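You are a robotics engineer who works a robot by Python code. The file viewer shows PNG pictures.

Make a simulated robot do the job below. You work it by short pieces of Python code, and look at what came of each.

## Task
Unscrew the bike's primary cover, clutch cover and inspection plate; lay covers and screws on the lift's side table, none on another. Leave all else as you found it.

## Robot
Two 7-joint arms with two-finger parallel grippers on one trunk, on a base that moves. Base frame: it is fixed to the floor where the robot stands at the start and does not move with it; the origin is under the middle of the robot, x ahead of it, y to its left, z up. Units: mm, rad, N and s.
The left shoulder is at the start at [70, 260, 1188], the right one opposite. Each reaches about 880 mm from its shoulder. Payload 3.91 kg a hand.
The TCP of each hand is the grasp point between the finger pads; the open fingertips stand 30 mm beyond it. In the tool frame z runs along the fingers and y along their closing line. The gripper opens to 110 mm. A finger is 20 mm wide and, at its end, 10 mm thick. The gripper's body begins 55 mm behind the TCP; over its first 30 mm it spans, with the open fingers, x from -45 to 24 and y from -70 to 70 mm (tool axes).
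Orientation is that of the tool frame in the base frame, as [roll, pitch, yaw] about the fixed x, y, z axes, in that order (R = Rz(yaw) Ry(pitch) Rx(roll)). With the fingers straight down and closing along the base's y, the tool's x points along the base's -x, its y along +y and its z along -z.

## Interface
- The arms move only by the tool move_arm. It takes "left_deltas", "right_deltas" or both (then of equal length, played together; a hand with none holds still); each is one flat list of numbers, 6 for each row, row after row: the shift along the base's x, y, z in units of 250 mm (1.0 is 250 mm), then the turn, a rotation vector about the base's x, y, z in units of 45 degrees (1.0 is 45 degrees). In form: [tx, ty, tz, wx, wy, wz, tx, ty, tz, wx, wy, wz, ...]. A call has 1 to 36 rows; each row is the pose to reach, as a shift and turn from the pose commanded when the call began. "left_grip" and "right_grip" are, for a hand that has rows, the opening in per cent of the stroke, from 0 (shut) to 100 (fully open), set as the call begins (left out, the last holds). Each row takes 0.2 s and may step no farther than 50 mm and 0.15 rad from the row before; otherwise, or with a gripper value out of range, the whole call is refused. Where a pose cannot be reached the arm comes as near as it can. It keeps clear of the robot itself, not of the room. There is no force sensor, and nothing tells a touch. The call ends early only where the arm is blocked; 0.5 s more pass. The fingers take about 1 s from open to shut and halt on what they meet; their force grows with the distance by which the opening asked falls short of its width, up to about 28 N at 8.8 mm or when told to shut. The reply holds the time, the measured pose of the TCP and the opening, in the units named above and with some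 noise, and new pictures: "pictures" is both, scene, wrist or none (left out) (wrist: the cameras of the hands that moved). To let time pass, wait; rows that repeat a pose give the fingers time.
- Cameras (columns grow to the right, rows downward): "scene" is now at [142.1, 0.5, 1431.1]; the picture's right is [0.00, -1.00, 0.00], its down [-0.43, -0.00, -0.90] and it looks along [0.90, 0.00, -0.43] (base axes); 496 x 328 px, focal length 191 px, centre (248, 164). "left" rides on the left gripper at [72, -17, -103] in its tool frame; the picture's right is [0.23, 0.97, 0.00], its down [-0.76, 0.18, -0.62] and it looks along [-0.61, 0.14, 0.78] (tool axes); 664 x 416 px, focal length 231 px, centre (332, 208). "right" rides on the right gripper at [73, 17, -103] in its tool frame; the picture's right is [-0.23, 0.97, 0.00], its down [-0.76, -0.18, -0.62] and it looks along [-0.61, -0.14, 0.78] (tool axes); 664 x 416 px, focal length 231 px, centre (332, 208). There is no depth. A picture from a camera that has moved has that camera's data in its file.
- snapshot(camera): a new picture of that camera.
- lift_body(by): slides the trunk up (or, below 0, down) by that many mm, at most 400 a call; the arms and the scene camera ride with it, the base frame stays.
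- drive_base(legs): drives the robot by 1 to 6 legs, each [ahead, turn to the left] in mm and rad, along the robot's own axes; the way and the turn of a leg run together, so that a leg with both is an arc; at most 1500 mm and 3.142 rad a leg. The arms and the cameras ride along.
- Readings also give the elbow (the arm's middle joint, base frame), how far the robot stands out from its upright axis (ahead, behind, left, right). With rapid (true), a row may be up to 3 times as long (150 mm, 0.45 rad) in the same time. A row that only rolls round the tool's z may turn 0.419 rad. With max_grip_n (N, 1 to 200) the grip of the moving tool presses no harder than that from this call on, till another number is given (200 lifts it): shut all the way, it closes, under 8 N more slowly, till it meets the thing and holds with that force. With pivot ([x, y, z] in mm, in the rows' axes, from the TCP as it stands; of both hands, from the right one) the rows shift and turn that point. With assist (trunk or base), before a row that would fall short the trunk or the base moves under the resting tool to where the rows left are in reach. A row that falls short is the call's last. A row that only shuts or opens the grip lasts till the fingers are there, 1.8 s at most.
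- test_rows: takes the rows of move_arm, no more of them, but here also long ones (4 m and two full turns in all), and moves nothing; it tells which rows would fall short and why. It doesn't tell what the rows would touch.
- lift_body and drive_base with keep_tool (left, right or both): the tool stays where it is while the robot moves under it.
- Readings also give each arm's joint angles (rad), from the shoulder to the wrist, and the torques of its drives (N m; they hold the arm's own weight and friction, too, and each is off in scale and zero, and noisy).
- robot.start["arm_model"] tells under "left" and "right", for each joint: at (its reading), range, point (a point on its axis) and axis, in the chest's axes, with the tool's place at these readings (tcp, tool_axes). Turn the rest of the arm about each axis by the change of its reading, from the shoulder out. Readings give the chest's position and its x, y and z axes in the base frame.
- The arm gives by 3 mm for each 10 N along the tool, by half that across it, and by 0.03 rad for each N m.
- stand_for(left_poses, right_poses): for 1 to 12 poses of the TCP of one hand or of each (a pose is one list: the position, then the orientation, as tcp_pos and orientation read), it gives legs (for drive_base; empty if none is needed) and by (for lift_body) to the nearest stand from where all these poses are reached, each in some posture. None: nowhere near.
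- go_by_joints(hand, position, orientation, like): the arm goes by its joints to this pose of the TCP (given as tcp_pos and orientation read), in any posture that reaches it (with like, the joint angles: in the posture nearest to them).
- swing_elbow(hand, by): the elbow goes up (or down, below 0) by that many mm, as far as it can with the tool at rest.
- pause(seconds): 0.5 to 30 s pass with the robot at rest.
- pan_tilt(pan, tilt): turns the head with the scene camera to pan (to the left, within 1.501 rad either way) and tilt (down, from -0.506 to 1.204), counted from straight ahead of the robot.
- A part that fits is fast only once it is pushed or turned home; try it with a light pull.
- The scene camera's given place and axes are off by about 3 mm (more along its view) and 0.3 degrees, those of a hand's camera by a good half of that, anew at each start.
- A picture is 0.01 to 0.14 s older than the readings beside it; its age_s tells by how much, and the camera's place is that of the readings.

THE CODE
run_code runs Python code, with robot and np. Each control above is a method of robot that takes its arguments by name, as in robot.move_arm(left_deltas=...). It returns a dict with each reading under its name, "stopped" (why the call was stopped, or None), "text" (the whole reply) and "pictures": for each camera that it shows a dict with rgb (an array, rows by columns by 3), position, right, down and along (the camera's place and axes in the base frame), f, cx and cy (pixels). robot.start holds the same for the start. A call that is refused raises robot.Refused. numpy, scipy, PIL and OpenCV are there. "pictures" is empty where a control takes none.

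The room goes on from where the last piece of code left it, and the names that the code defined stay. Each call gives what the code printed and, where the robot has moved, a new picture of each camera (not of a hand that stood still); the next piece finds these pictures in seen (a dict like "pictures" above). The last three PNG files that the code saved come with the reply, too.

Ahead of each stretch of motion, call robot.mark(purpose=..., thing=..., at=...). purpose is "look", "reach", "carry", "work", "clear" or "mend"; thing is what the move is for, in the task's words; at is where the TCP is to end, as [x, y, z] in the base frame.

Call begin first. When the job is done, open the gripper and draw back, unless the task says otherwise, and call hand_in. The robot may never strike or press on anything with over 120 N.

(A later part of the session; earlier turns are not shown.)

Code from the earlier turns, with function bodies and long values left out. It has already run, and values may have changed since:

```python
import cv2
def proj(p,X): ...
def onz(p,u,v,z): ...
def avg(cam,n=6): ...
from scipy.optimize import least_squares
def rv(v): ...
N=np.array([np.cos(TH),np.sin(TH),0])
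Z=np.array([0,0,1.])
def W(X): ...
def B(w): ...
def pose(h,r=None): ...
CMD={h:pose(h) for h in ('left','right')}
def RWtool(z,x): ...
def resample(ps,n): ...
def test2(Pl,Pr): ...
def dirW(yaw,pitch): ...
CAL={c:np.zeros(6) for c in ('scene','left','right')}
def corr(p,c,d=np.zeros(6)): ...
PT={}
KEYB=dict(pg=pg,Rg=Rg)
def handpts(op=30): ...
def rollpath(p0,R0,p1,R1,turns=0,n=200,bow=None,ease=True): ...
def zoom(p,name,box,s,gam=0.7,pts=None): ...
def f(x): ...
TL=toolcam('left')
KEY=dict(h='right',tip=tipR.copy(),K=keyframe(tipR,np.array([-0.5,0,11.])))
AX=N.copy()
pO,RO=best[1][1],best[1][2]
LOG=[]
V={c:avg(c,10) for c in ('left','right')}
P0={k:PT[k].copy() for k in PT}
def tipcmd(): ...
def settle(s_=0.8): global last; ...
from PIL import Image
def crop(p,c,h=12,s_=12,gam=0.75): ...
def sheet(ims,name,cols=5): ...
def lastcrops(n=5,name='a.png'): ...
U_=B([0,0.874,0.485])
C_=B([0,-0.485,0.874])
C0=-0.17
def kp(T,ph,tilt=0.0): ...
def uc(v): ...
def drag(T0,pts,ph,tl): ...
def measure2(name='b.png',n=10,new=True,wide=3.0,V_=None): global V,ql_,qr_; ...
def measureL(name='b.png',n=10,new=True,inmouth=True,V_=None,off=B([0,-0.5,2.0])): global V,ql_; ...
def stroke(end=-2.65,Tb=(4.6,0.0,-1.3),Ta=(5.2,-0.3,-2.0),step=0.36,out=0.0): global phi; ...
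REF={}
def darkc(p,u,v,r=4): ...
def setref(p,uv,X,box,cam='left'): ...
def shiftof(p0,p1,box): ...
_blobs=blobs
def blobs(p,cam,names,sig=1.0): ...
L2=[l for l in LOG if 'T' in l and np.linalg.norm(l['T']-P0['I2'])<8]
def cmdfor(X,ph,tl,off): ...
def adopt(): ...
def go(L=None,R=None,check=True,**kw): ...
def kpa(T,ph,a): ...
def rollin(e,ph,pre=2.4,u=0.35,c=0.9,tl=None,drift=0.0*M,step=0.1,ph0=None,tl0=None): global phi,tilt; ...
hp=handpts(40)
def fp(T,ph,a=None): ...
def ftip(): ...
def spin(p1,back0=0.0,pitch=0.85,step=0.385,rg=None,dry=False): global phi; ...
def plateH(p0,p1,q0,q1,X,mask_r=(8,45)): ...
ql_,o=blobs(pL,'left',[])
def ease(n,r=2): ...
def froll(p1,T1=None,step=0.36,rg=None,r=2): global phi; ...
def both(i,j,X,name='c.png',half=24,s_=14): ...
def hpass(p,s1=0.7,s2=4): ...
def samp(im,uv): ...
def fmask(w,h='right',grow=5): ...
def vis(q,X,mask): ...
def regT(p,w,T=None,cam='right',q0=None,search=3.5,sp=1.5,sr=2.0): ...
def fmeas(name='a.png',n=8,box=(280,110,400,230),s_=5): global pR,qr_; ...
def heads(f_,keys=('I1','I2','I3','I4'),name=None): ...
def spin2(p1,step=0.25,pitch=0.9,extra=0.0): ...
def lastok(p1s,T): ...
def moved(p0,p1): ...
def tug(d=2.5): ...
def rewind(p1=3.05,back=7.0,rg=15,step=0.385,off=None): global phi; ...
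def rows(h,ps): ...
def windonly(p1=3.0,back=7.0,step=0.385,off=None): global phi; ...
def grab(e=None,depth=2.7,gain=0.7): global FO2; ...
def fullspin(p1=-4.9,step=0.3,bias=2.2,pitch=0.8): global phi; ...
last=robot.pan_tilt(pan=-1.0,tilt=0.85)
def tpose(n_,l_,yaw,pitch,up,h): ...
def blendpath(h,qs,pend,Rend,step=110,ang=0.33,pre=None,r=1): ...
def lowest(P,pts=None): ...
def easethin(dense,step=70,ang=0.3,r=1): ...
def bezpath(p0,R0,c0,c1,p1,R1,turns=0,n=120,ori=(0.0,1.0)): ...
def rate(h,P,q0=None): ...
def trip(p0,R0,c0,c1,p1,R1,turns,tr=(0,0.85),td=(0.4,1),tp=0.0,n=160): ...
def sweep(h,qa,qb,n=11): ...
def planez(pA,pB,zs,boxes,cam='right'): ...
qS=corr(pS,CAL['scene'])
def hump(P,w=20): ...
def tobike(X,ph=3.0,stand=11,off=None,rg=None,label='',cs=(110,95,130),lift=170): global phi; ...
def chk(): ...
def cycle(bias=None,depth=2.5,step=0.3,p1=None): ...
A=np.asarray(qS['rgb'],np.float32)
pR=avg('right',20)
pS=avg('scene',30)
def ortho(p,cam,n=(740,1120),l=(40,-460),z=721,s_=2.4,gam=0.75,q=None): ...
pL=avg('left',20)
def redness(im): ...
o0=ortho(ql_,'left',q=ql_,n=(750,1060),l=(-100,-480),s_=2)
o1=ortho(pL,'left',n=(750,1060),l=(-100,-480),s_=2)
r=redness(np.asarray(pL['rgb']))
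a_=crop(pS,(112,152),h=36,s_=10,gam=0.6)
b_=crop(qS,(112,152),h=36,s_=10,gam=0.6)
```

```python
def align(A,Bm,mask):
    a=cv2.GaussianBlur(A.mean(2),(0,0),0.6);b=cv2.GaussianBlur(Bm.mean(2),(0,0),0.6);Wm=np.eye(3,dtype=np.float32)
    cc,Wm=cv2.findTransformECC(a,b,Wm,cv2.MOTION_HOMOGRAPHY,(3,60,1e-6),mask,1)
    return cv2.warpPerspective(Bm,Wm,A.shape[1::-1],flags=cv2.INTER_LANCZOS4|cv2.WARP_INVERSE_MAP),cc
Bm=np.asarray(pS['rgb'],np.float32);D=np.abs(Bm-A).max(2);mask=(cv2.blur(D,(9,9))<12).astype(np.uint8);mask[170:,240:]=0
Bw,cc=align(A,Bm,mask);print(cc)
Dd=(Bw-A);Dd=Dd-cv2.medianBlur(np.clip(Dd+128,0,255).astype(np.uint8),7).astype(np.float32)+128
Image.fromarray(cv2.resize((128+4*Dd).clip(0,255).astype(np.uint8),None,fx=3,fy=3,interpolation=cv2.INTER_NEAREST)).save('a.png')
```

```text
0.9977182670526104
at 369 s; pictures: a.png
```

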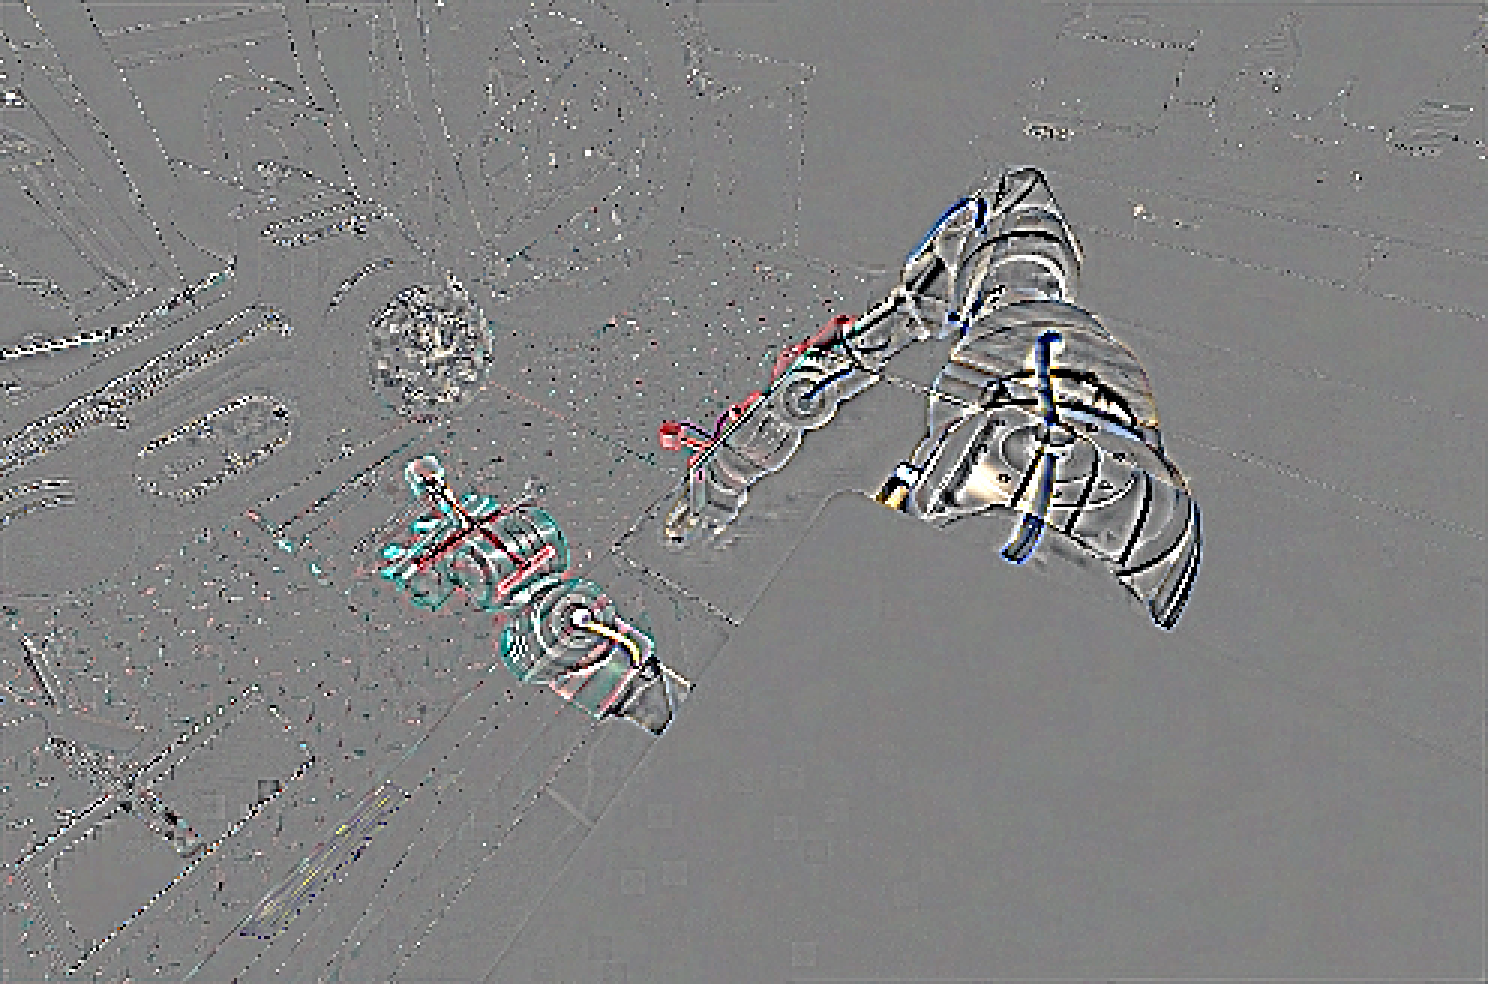

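```python
p0,R0=CMD['right'];R1=RWtool(dirW(5,22),[0,0,1]);p1=B([800,-275,835])
P=easethin(rollpath(p0,R0,p1,R1)[0],step=40,ang=0.13)
print(rate('right',P))
go(R=P,rg=8);settle(0.5)
pR2=avg('right',20);zoom(pR2,'a.png',(0,0,664,330),2.25,gam=0.7)
```

```text
{'n': 4, 'err': np.float64(0.0), 'marg': np.float64(0.0), 'travel': np.float64(1.4), 'maxstep': np.float64(0.33), 'q': array([ 0.09, -0.37,  0.54,  2.  , -0.6 , -0.84,  3.  ])}
right hand would fall short: row 3, 4 (row 3: the arm would meet the robot's body; short by 30.0 mm and 0.017 rad; another posture of the arm reaches the last pose; with assist the robot looks for a place from which the rows are in reach)
Traceback (most recent call last):
  File "code202", line 4, in <module>
    go(R=P,rg=8);settle(0.5)
    ~~^^^^^^^^^^
  File "code134", line 11, in go
    if 'every row is in reach' not in t: print(t[:600]);raise RuntimeError('not in reach; nothing moved')
                                                        ^^^^^^^^^^^^^^^^^^^^^^^^^^^^^^^^^^^^^^^^^^^^^^^^^
RuntimeError: not in reach; nothing moved
at 369 s; pictures: scene
```

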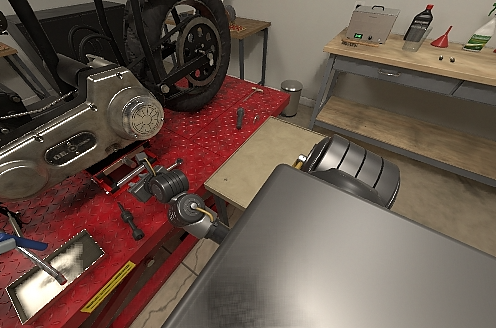

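```python
go(R=[CMD['right']],rg=75,quiet=True)
pR2=avg('right',20);zoom(pR2,'a.png',(120,60,560,290),3.4,gam=0.7)
```

```text
at 370 s; pictures: scene, right, a.png
```

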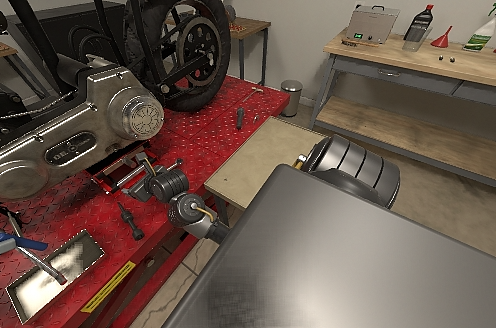

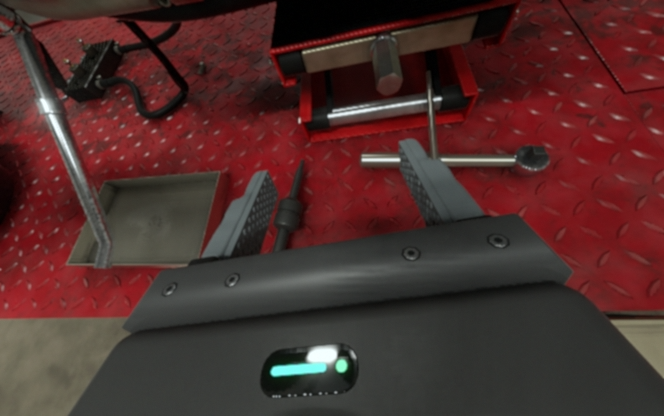

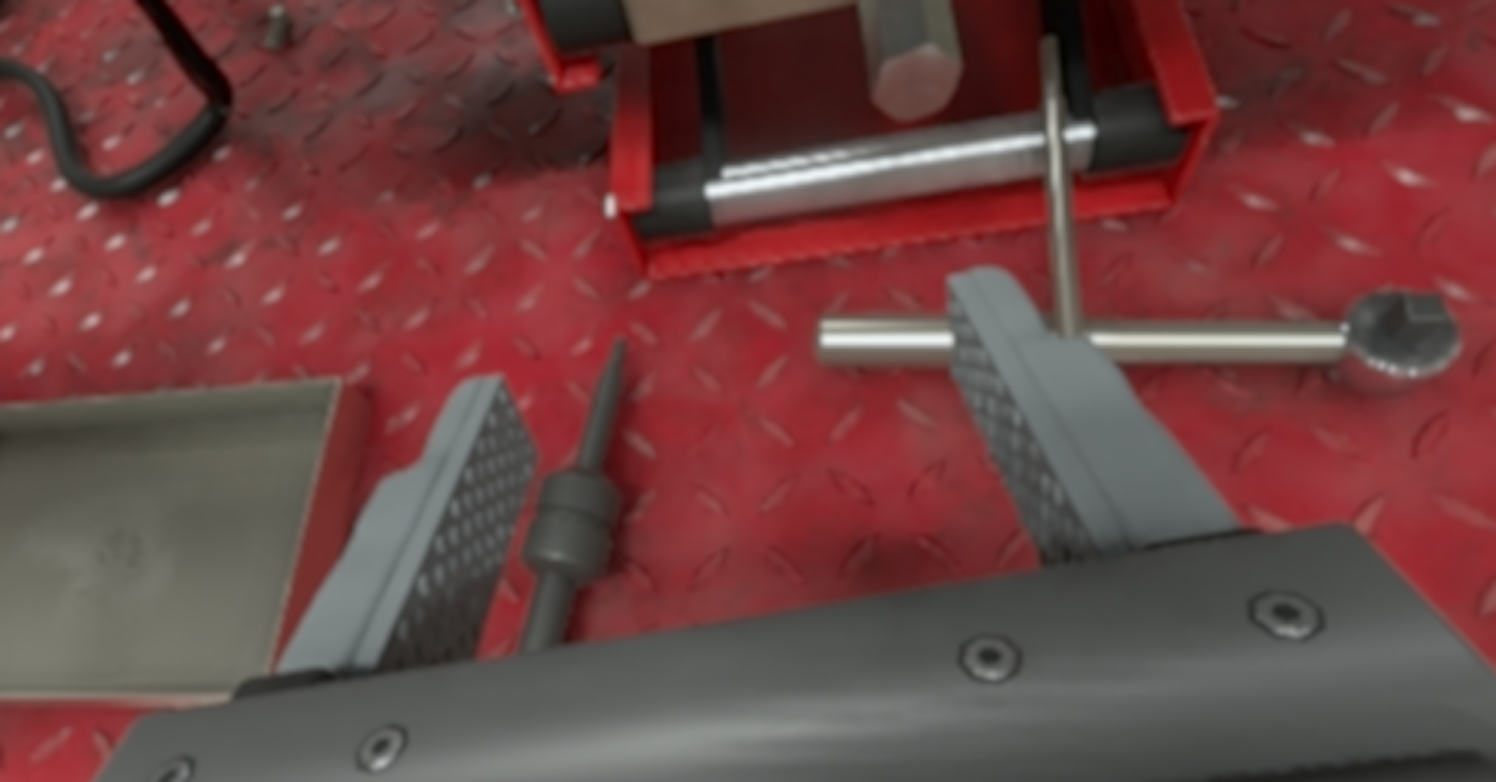

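```python
q=corr(pR2,CAL['right']);print(W(onz(q,201,68,725)),W(onz(LOG[49]['qr'],140,50,725)))
def keypts(kc,KL): return [kc+s_*KL[:,0] for s_ in (-44,0,44)]+[kc+d*KL[:,2] for d in (93,121)]
pL=avg('left',12);zoom(pL,'a.png',(300,55,500,225),6,gam=0.6,pts=[proj(TL,x) for x in keypts(KEYB['kc'],KEYB['KL'])])
```

```text
[1248.938  116.386  725.   ] [1253.605  116.064  725.   ]
at 370 s; pictures: a.png
```

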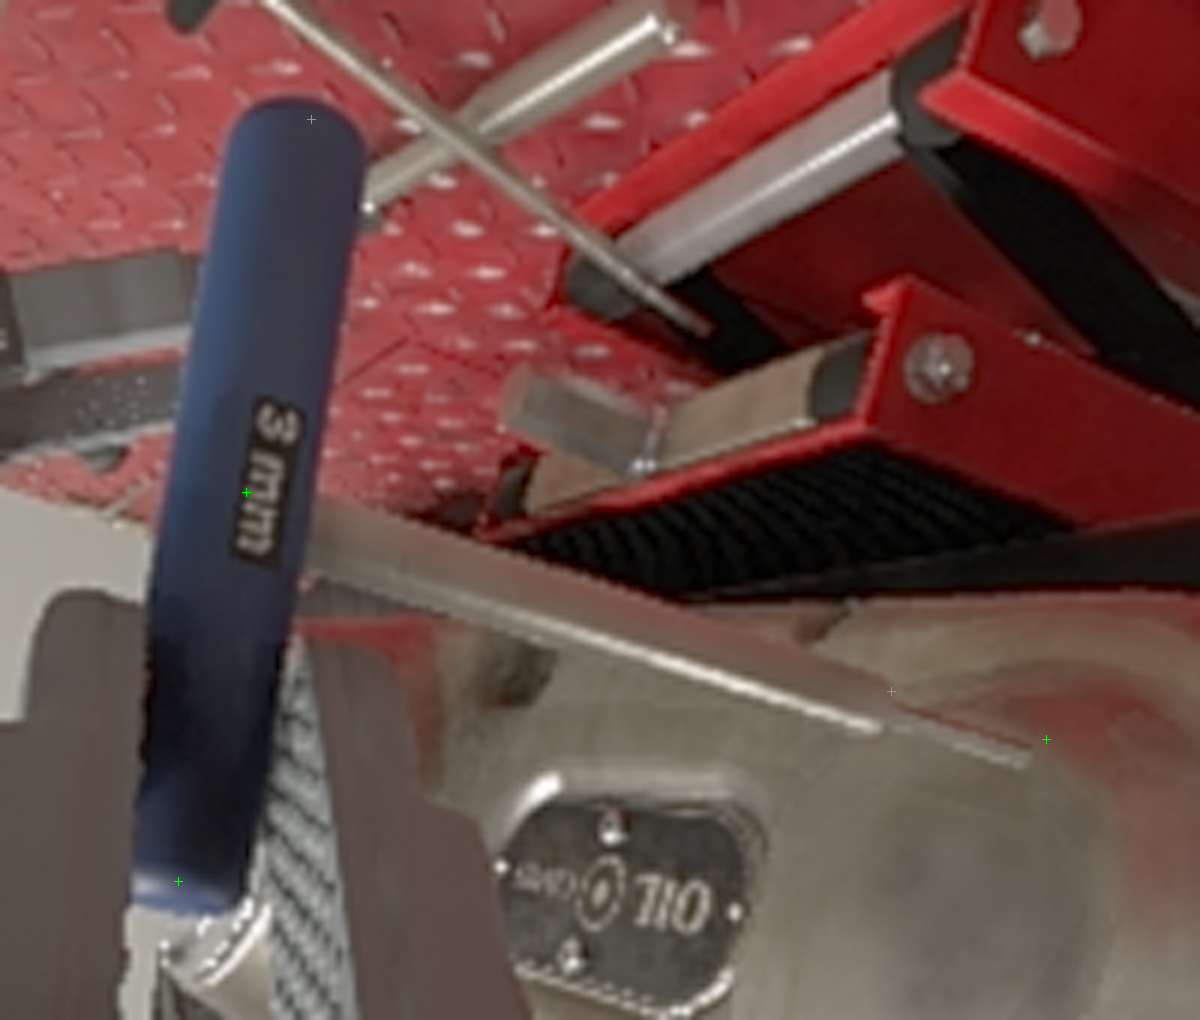

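```python
obs=np.array([(298,128),(240,512),(188,893),(885,712),(1030,760)])/6+[300,55]
def kx(x): return KEYB['kc']+x[:3],rv(x[3:])@KEYB['KL']
f=lambda x:np.r_[((proj(TL,np.array(keypts(*kx(x))))-obs)/np.array([[1.2],[0.6],[1.5],[0.6],[0.5]])).ravel(),x[:3]/2.5,x[3:]/0.03]
S=least_squares(f,np.zeros(6));print(S.x,S.fun[:10]);kc2,KL2=kx(S.x)
pl,Rl=KEYB['hand_left'];Kw=Rl@KL2;cw=pl+Rl@kc2;Rr=Kw.copy();pr=cw-Rr@np.array([-1.5,-0.3,9.0])
pre=pr-55*Rr[:,2];p0,R0=CMD['right']
D,roll=trip(p0,R0,p0+B([-60,0,20]),pre-30*Rr[:,2]+B([0,-30,0]),pre,Rr,0,tr=(0,1),td=(0,0.8));print(roll)
if roll>0: D,roll=trip(p0,R0,p0+B([-60,0,20]),pre-30*Rr[:,2]+B([0,-30,0]),pre,Rr,-1,tr=(0,1),td=(0,0.8))
Pr=easethin(D,step=45,ang=0.3);n=len(Pr)
Pl=[CMD['left']]*(n-6)+easethin(rollpath(*CMD['left'],pl,Rl,ease=False)[0],step=35,ang=0.15)[:6];Pl[-1]=(pl,Rl)
print(len(Pl),n,rate('right',Pr),test2(Pl,Pr))
kpts=np.vstack([handpts(16),kc2+np.outer(np.linspace(0,121,8),KL2[:,2]),kc2+np.outer([-44,-22,22,44],KL2[:,0])])
print([round(np.min(np.linalg.norm((a[0]+kpts@a[1].T)[:,None]-(b[0]+hp@b[1].T)[None],axis=2))) for a,b in zip(resample(Pl,n),Pr)])
```

```text
[-4.798 -2.518  8.528  0.114 -1.7   -0.16 ] [  7.532  19.36   -7.453  -3.857  -6.355 -28.693  -2.172  -0.988   6.379   0.971]
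1.1509395661576212
18 19 {'n': 19, 'err': np.float64(0.0), 'marg': np.float64(0.25), 'travel': np.float64(5.0), 'maxstep': np.float64(0.31), 'q': array([-0.02,  0.22, -0.82,  2.2 ,  0.53, -0.41, -2.03])} every row is in reach
[157, 140, 137, 150, 154, 163, 167, 157, 151, 145, 139, 137, 137, 126, 95, 68, 43, 21, 17]
at 370 s; pictures: scene
```

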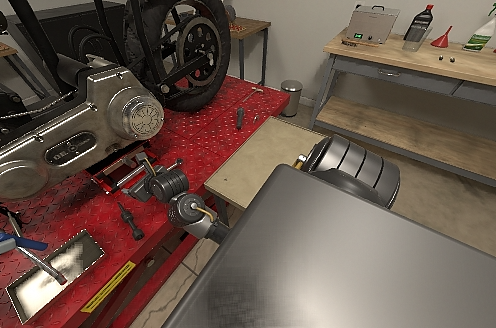

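```python
obs=obs[[2,1,0,3,4]]
S=least_squares(f,np.zeros(6));print(S.x,S.fun[:10]);kc2,KL2=kx(S.x)
Kw=Rl@KL2;cw=pl+Rl@kc2;Rr=Kw.copy();pr=cw-Rr@np.array([-1.5,-0.3,9.0])
pre=pr-60*Rr[:,2];p0,R0=CMD['right']
D,roll=trip(p0,R0,p0+B([-60,0,20]),pre-20*Rr[:,2]+B([0,-40,0]),pre,Rr,0,tr=(0,1),td=(0,0.8));print(roll)
if roll>0: D,roll=trip(p0,R0,p0+B([-60,0,20]),pre-20*Rr[:,2]+B([0,-40,0]),pre,Rr,-1,tr=(0,1),td=(0,0.8))
Pr=easethin(D,step=45,ang=0.3);n=len(Pr);Dl=easethin(rollpath(*CMD['left'],pl,Rl,ease=False)[0],step=30,ang=0.15)
Pl=[CMD['left']]*(n-len(Dl))+Dl
print(roll,len(Pl),n,rate('right',Pr),test2(Pl,Pr))
kpts=np.vstack([handpts(16),kc2+np.outer(np.linspace(0,121,8),KL2[:,2]),kc2+np.outer([-44,-22,22,44],KL2[:,0])])
print([round(np.min(np.linalg.norm((a[0]+kpts@a[1].T)[:,None]-(b[0]+hp@b[1].T)[None],axis=2))) for a,b in zip(resample(Pl,n),Pr)])
```

```text
[-1.329 -0.091 -1.961  0.014 -0.018  0.012] [-1.636  1.04   0.842 -0.653  0.921  1.284 -1.249 -0.256  0.741 -0.327]
2.8726850042986647
-3.4105003028809215 13 13 {'n': 13, 'err': np.float64(0.0), 'marg': np.float64(0.25), 'travel': np.float64(3.6), 'maxstep': np.float64(0.33), 'q': array([-0.14, -0.01, -0.76,  2.18,  0.55, -0.37, -0.59])} every row is in reach
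[193, 183, 177, 183, 189, 188, 170, 143, 111, 84, 53, 29, 25]
at 370 s; pictures: scene
```

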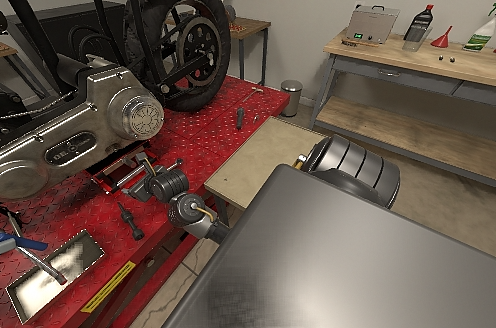

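```python
robot.mark(purpose='reach',thing='3 mm key, with the right hand',at=pr.tolist())
go(R=Pr[:5],rapid=True,quiet=True,rg=30);pH=avg('right',12)
go(L=Pl[5:],R=Pr[5:],rapid=True);settle(0.5)
zoom(pH,'a.png',(0,0,664,416),2.2,gam=0.7)
pL=avg('left',12);zoom(pL,'b.png',(0,0,664,260),2.25,gam=0.65)
pR=avg('right',6);q=corr(pR,CAL['right']);pm,Rm=pose('left');zoom(pR,'c.png',(230,40,430,250),4,pts=[proj(q,pm+Rm@x) for x in keypts(kc2,KL2)])
```

```text
t=373.9 stopped=None
 left W=[747.9 -12.2 972.6] err=[-0.4  0.9  3.3] rot=[-0.    -0.001 -0.003] grip=15.5 q=[ 1.24  0.6  -1.42  2.06 -0.56 -0.38  1.5 ]
 right W=[695.8 -57.2 932.3] err=[-0.3  0.9  0.6] rot=[-0.016 -0.008  0.004] grip=33.2 q=[-0.11  0.03 -0.82  2.18  0.62 -0.36 -0.59]
at 374 s; pictures: scene, right, left, a.png, b.png, c.png
```

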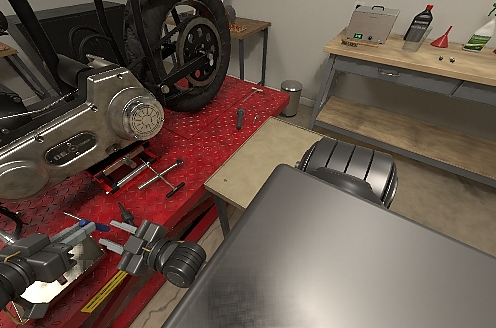

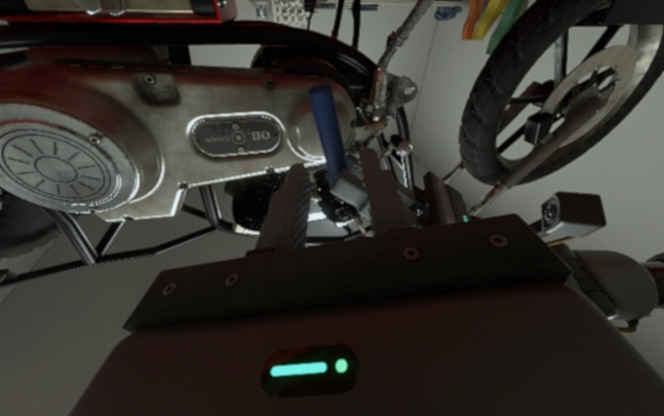

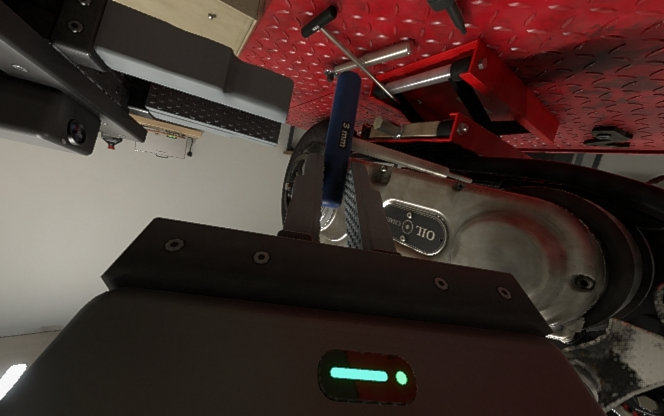

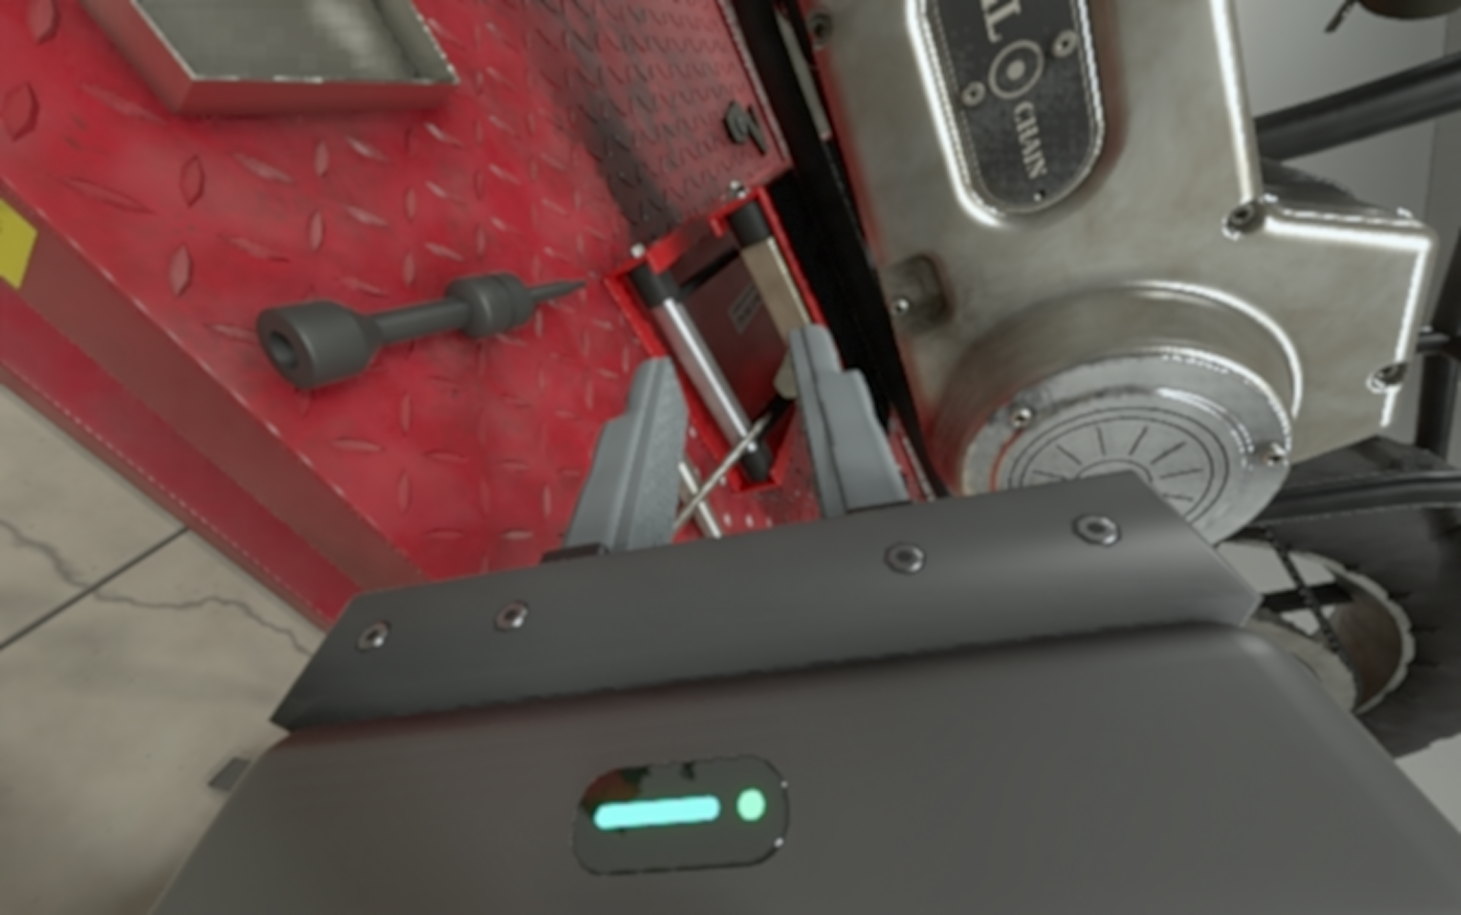

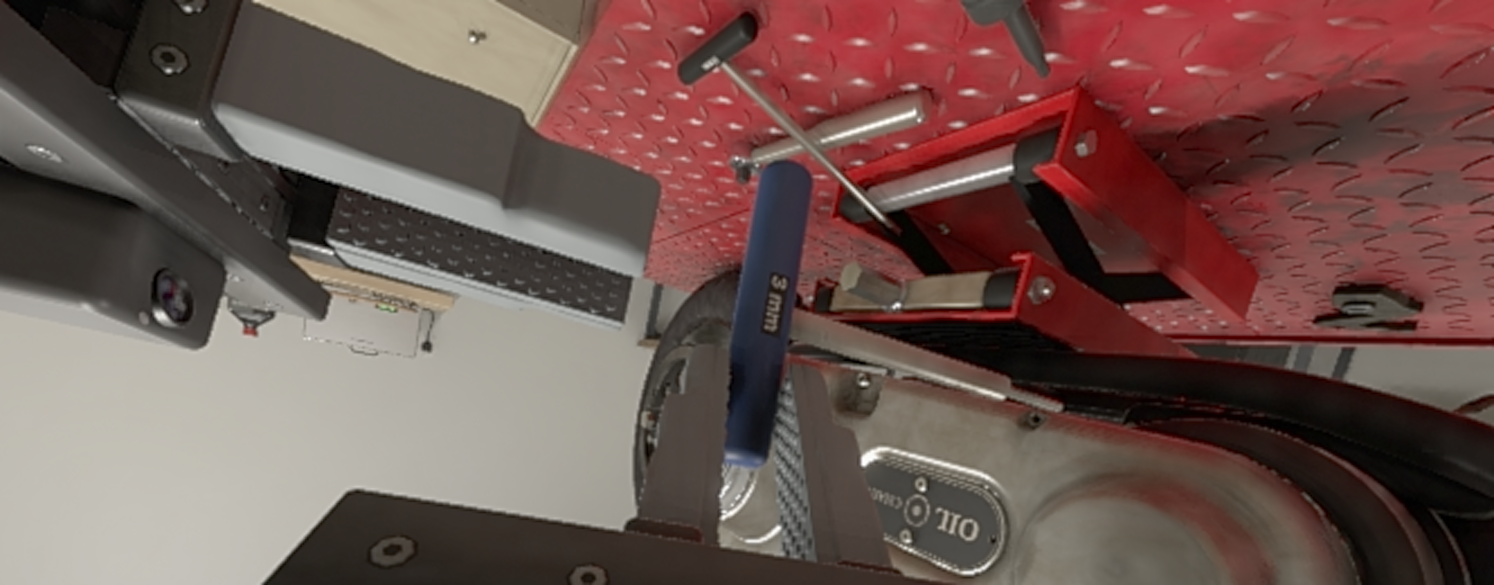

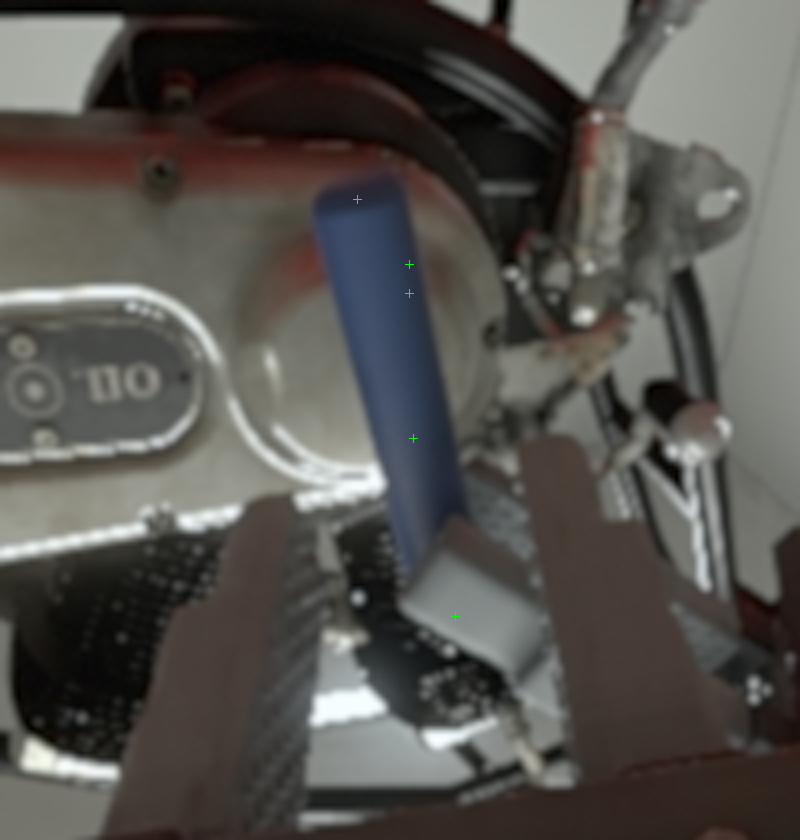

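```python
pr2=pr+B([0,0.3,1.8])
go(R=[(pr2-d*Rr[:,2],Rr) for d in (35,14,3,0)],quiet=True)
go(R=[CMD['right']],rg=0,quiet=True);print(last['right_gripper_width']);assert 14<last['right_gripper_width']<18
robot.mark(purpose='clear',thing='3 mm key',at=(pl-40*Rl[:,2]).tolist())
go(L=[CMD['left']],lg=35,quiet=True)
KEY['ctr']=np.array([-1.5,-0.8,9.0]);KEY['now']=np.array([-1.5,-0.8,128.6]);adopt()
LO=L2[-1];plo=B(W(P0['I2'])+np.array([836,-46,1140.])-W(P0['I3']));print(W(plo))
CUR='I2';PT['I2']=P0['I2']-0.1*N;phi=2.1;tilt=0.12
Tn=cmdfor(PT['I2']+1.0*U_+C0*C_,phi,tilt,B([0.3,-0.6,3.0]));pe,Re=kp(Tn-5*AX,phi,tilt)
p0,R0=CMD['right'];D,roll=trip(p0,R0,p0+B([-10,-50,0]),pe-50*AX,pe,Re,0,tr=(0,1),td=(0,0.8));print(roll)
Pr=[CMD['right']]*2+easethin(D,step=35,ang=0.3)
pl0,Rl0=CMD['left'];Dl,_=trip(pl0-40*Rl0[:,2],Rl0,pl0-70*Rl0[:,2]+B([0,0,40]),plo+B([-30,30,10]),plo,RO,0,tr=(0,1),td=(0,1))
Pl=[(pl0-18*Rl0[:,2],Rl0),(pl0-40*Rl0[:,2],Rl0)]+easethin(Dl,step=35,ang=0.2);n=max(len(Pl),len(Pr));print(len(Pl),len(Pr),test2(Pl,Pr))
kr=np.vstack([hp,KEY['ctr']+np.outer(np.linspace(0,121,8),Z),KEY['ctr']+np.outer([-44,-22,22,44],[1,0,0])])
print([round(np.min(np.linalg.norm((a[0]+handpts(40)@a[1].T)[:,None]-(b[0]+kr@b[1].T)[None],axis=2))) for a,b in zip(resample(Pl,n),resample(Pr,n))])
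```

```text
16.4
[ 836.781 -104.931 1121.105]
2.3260739267558073
10 11 every row is in reach
[15, 23, 32, 43, 59, 76, 88, 89, 86, 81, 83]
at 377 s; pictures: scene, right, left
```

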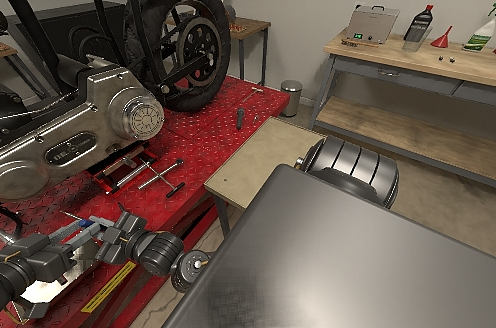

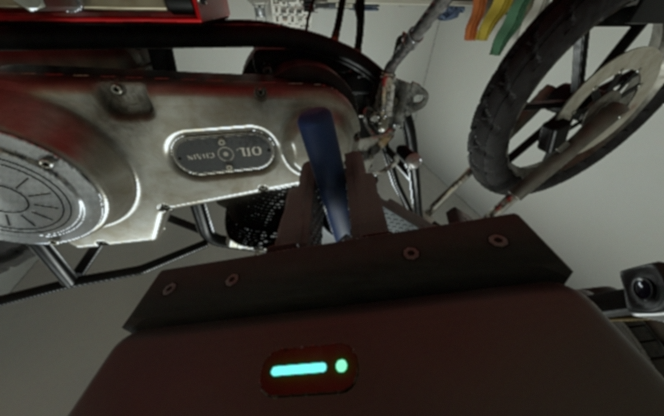

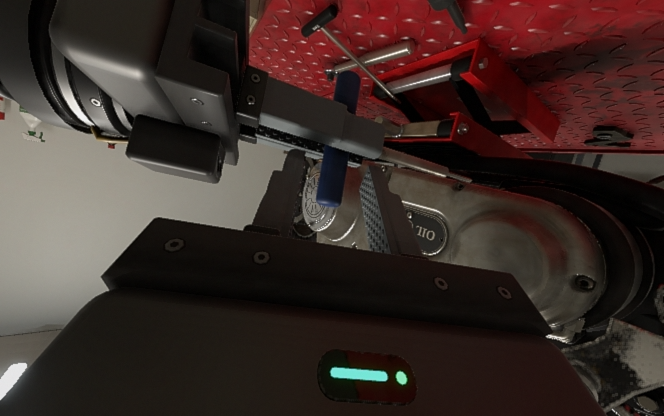

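```python
robot.mark(purpose='reach',thing='bottom screw of the inspection plate with the key',at=pe.tolist())
go(L=Pl,R=Pr,rapid=True);settle(0.7)
def blobs(p,cam,names,sig=1.0):
    if cam in REF:
        d,cc=shiftof(REF[cam]['p'],p,REF[cam]['box']);q=dict(REF[cam]['q']);q['rgb']=p['rgb'];q['cx']=q['cx']+d[0];q['cy']=q['cy']+d[1]
        if cc<0.9: print('weak match',cam,cc)
        return q,{}
    if cam=='right': return regT(p,40)[0],{}
    return _blobs(p,cam,[k for k in names if k not in ('I1','I3')],sig)
e=measure2(wide=4.5)
```

```text
t=379.9 stopped=None
 left W=[ 838.  -104.3 1121.5] err=[1.3 0.7 0.4] rot=[-0.001  0.002 -0.003] grip=38.5 q=[ 1.36  0.31 -1.25  1.4  -0.49  0.47  1.63]
 right W=[ 842.5 -149.1  984.8] err=[-1.1  2.4  0. ] rot=[-0.019 -0.001 -0.006] grip=16.4 q=[ 0.16 -0.06 -0.36  2.02  0.32 -0.53  1.9 ]
t 380.6 phi 2.10 tip [-6.16  1.45 -2.49] NUC [-6.16  0.06 -2.71] axis [0.097 0.05 ] in tool [ -2.3  -1.7 128.2] hand-cmd [-0.6  0.2  1.4] score 40
at 381 s; pictures: scene, right, left, b.png
```

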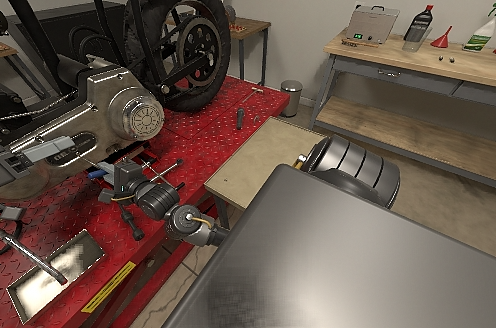

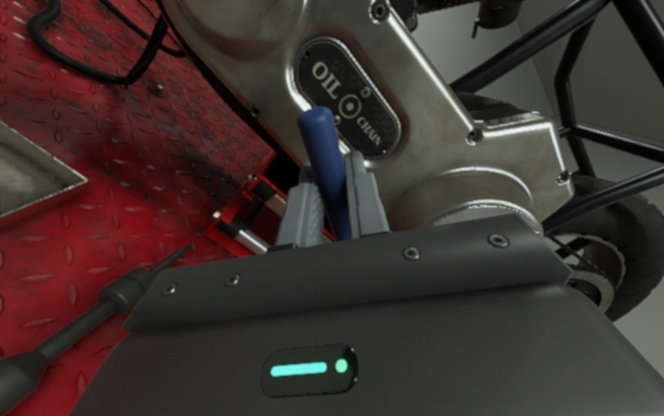

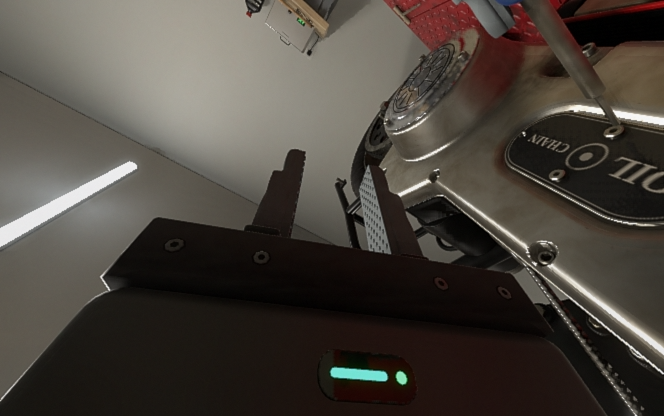

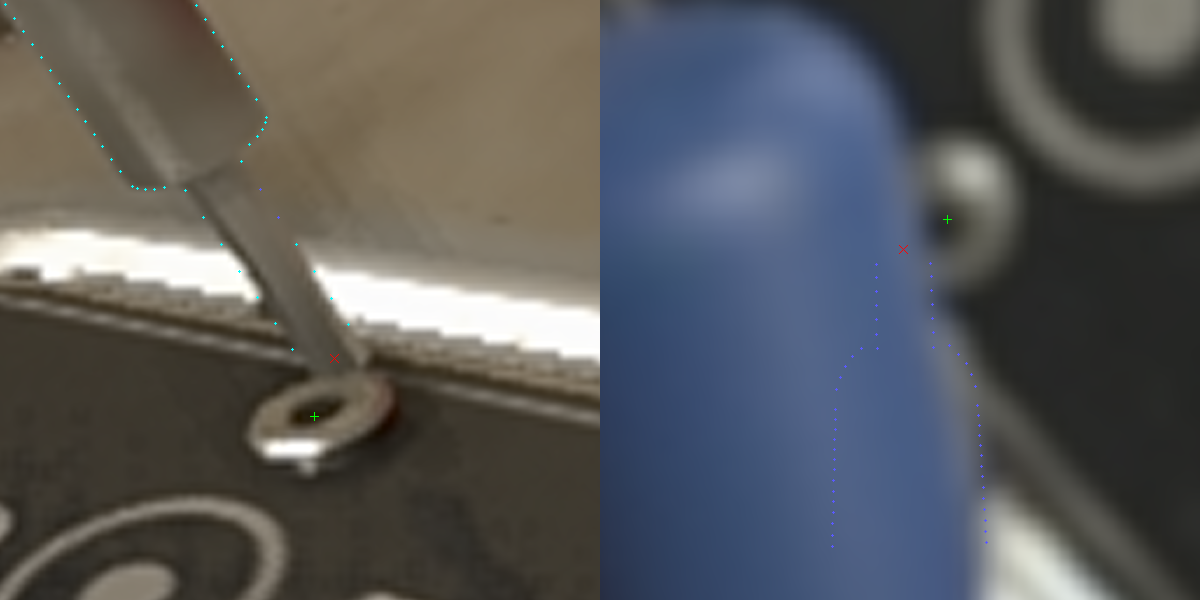

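```python
uv=darkc(V['left'],*proj(ql_,PT['I2']));print(uv,proj(ql_,PT['I2']-0.3*U_+C0*C_))
setref(V['left'],uv,PT['I2']-0.3*U_+C0*C_,(565,140,655,185))
adopt();a_now=CMD['right'][1]@KEY['K'][:,2];print(W(a_now))
T1=tipcmd()+4.4*AX+1.1*U_+2.7*C_
go(R=[kp(T1-1.5*AX,phi,tilt),kp(T1,phi,tilt),kp(T1,phi,tilt)],quiet=True);settle(0.7)
e=measure2(wide=1.5);lastcrops();print(proj(ql_,PT['I2']),last['right_joint torques'])
```

```text
[613.082 130.889] [613.07  131.053]
ref shift [-1.9 -0.1]
[0.994 0.103 0.048]
t 382.2 phi 2.10 tip [-1.26  0.7   0.44] NUC [-1.26  0.83  0.21] axis [0.087 0.05 ] in tool [ -2.9  -1.7 128.4] hand-cmd [-0.3  0.2  1.7] score 42
[613.159 131.318] [9.63, -4.79, -1.66, 7.07, -0.51, 0.97, 0.28]
at 382 s; pictures: scene, right, b.png, a.png
```

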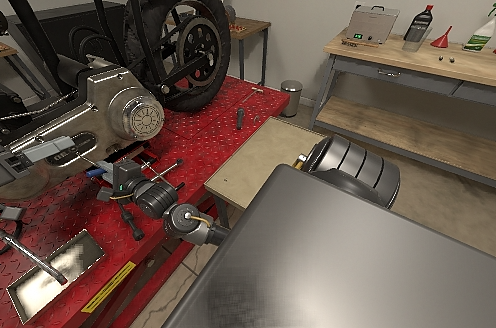

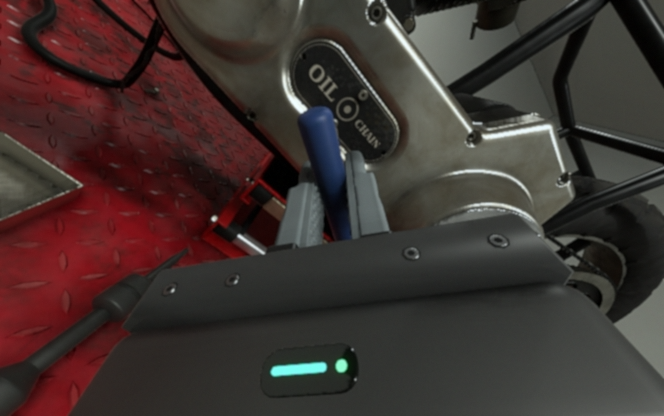

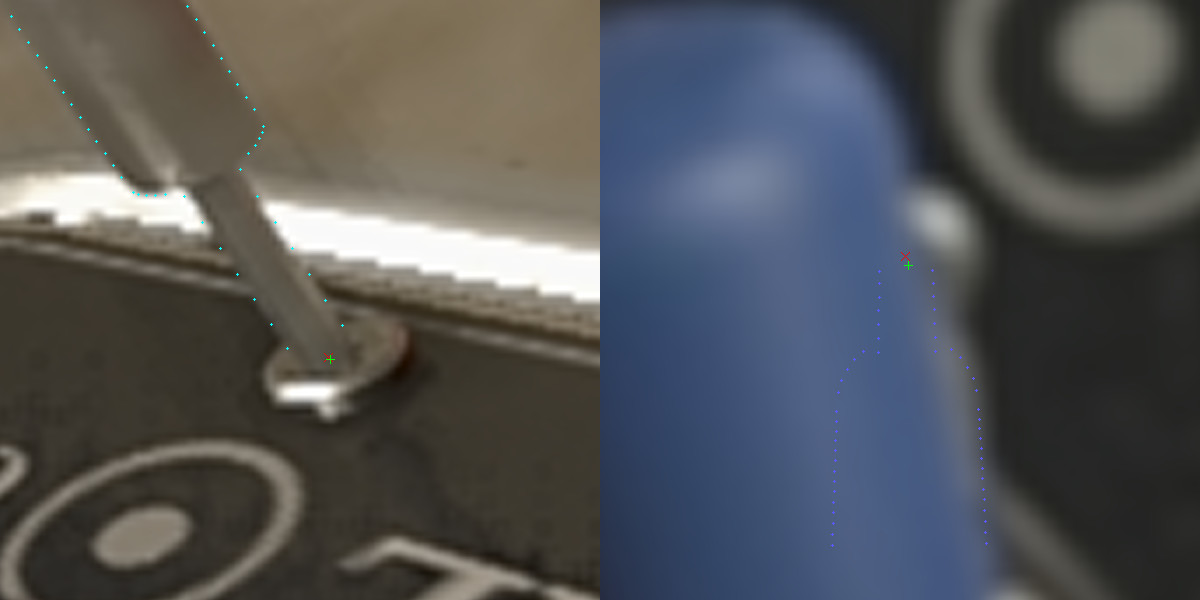

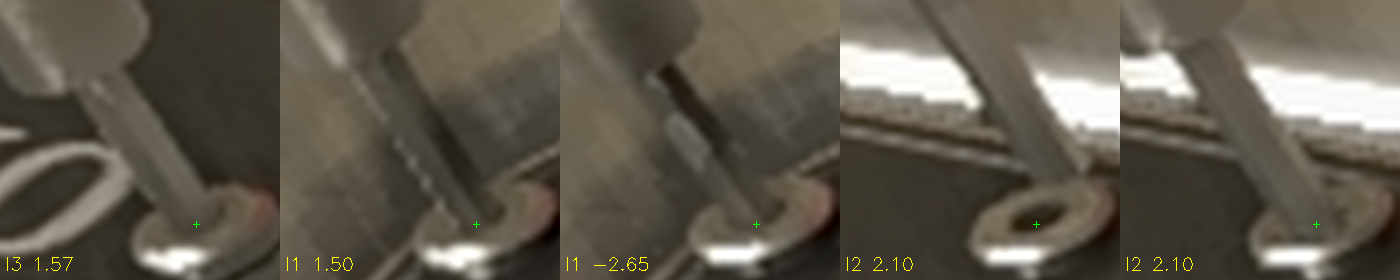

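```python
T0=tipcmd()-0.18*C_
go(R=drag(T0,[(0.7,0.3),(1.8,0.3),(2.7,0.3),(2.7,-0.3),(2.7,-0.9),(2.7,-1.5),(2.7,-2.1),(2.7,-2.7),(2.7,-3.3)],phi,tilt),quiet=True);settle(0.5)
e=measureL(off=B([0,0.2,1.6]));lastcrops();print(proj(ql_,PT['I2']),last['right_joint torques'])
sheet([crop(l['V']['left'],proj(l['ql'],PT['I2'])+[-1,-1],h=10,s_=20,gam=0.6) for l in (LOG[-1],LOG[-2])],'c.png',2)
```

```text
t 384.8 phi 2.10 NUC [ 1.07 -0.29  0.16] axis [0.113 0.064] cmd [ 4.28 -2.66 -1.34] score 39
[613.64  131.051] [9.67, -4.03, -0.56, 6.36, 0.37, 0.76, 0.28]
at 385 s; pictures: scene, b.png, a.png, c.png
```

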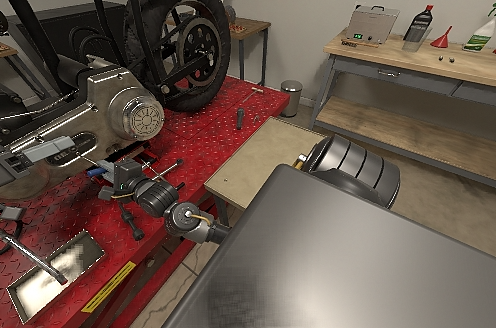

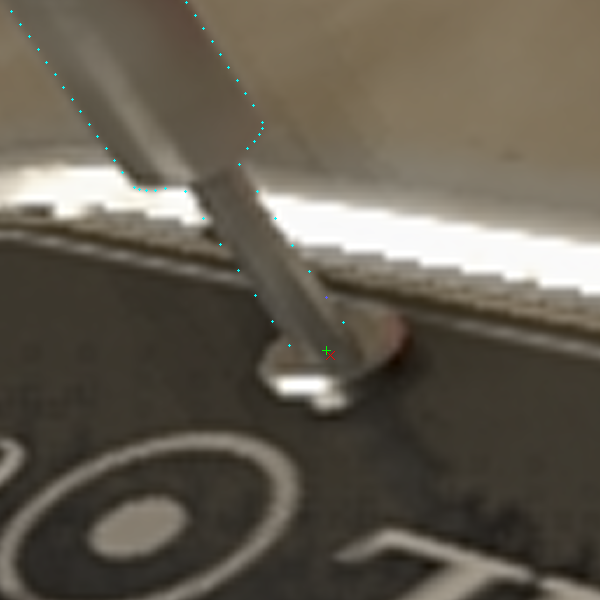

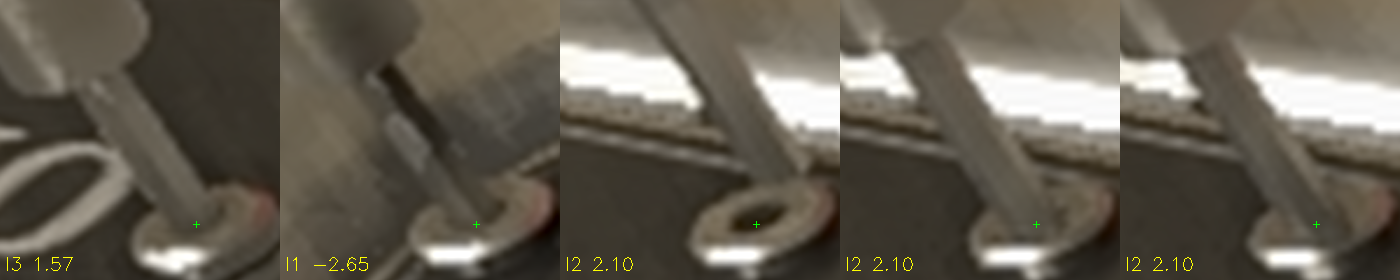

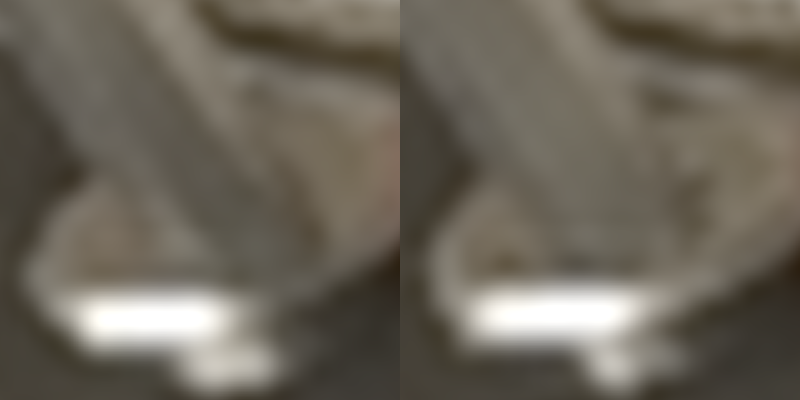

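```python
T0=tipcmd()
go(R=drag(T0,[(-0.6,0),(-1.1,-0.2),(-1.5,-0.5),(-1.6,-0.9)],phi,tilt),quiet=True);settle(0.5)
e=measureL(off=B([0,0.2,1.6]));lastcrops();print(proj(ql_,PT['I2']),last['right_joint torques'])
sheet([crop(l['V']['left'],proj(l['ql'],PT['I2'])+[-1,-1],h=10,s_=20,gam=0.6) for l in (LOG[-1],LOG[-2])],'c.png',2)
```

```text
t 386.1 phi 2.10 NUC [ 1.06 -0.29  0.06] axis [0.121 0.064] cmd [ 2.68 -3.56 -1.34] score 42
[612.686 131.042] [9.42, -4.46, -0.72, 6.93, 0.37, 0.88, 0.26]
at 386 s; pictures: scene, b.png, a.png, c.png
```

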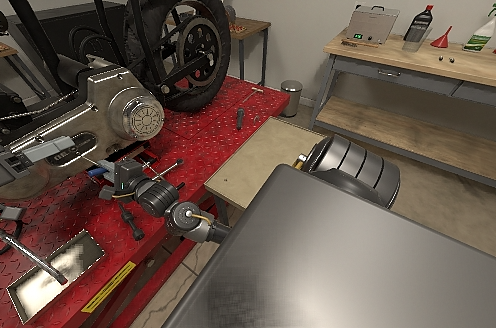

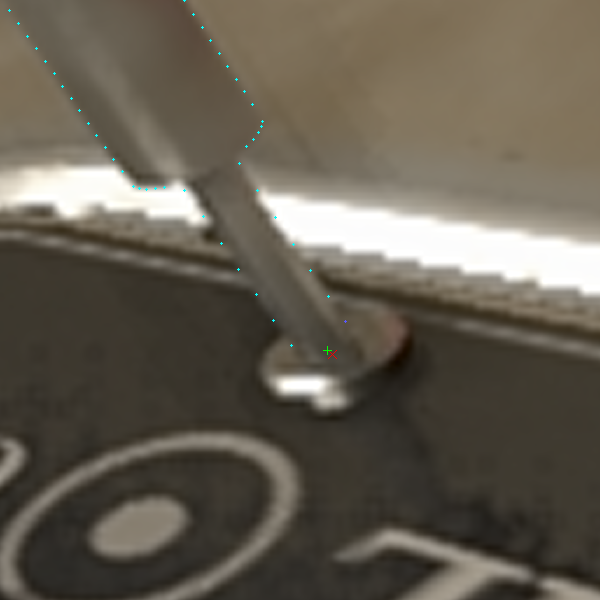

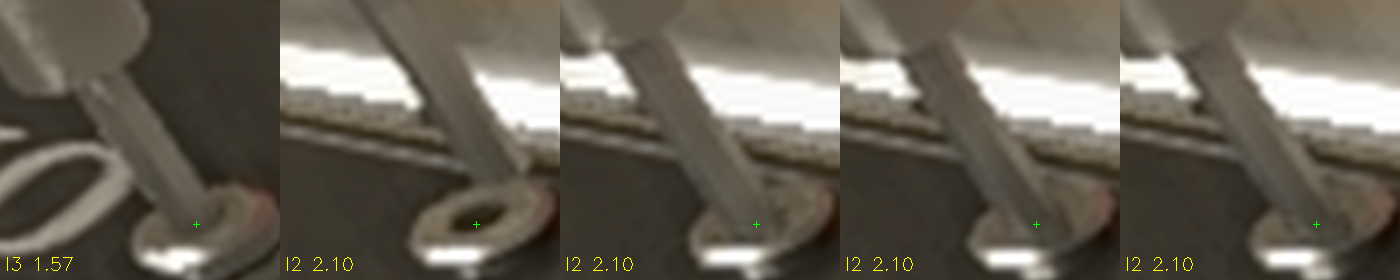

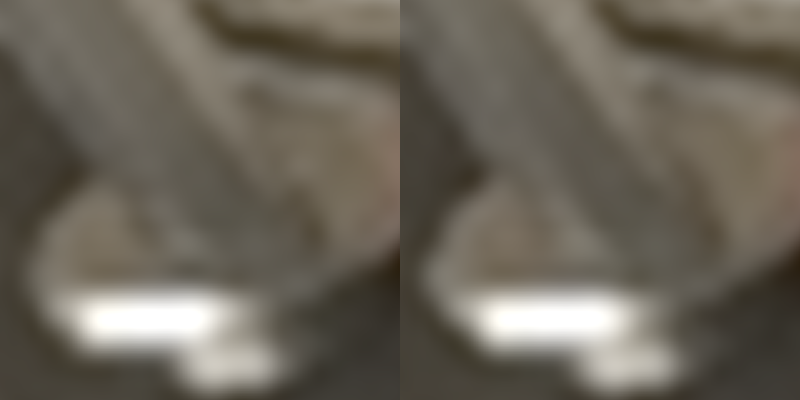

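```python
for i in range(4):
    go(R=drag(tipcmd(),[(-0.5,-0.15)],phi,tilt),quiet=True)
    e=measureL(off=B([0,0.2,1.6]));print(last['right_joint torques'])
    if uc(e)[0]<0.5: break
lastcrops();sheet([crop(l['V']['left'],proj(l['ql'],PT['I2'])+[-1,-1],h=10,s_=20,gam=0.6) for l in (LOG[-1],LOG[-2])],'c.png',2)
```

```text
t 386.4 phi 2.10 NUC [ 1.02 -0.29  0.07] axis [0.121 0.065] cmd [ 2.18 -3.71 -1.34] score 42
[8.76, -4.65, -1.0, 7.15, 0.5, 0.93, 0.25]
t 387.1 phi 2.10 NUC [-1.77 -0.3   0.1 ] axis [0.124 0.069] cmd [ 1.68 -3.86 -1.34] score 39
[10.13, -4.62, -1.42, 7.08, -0.57, 0.92, 0.27]
at 387 s; pictures: scene, b.png, a.png, c.png
```

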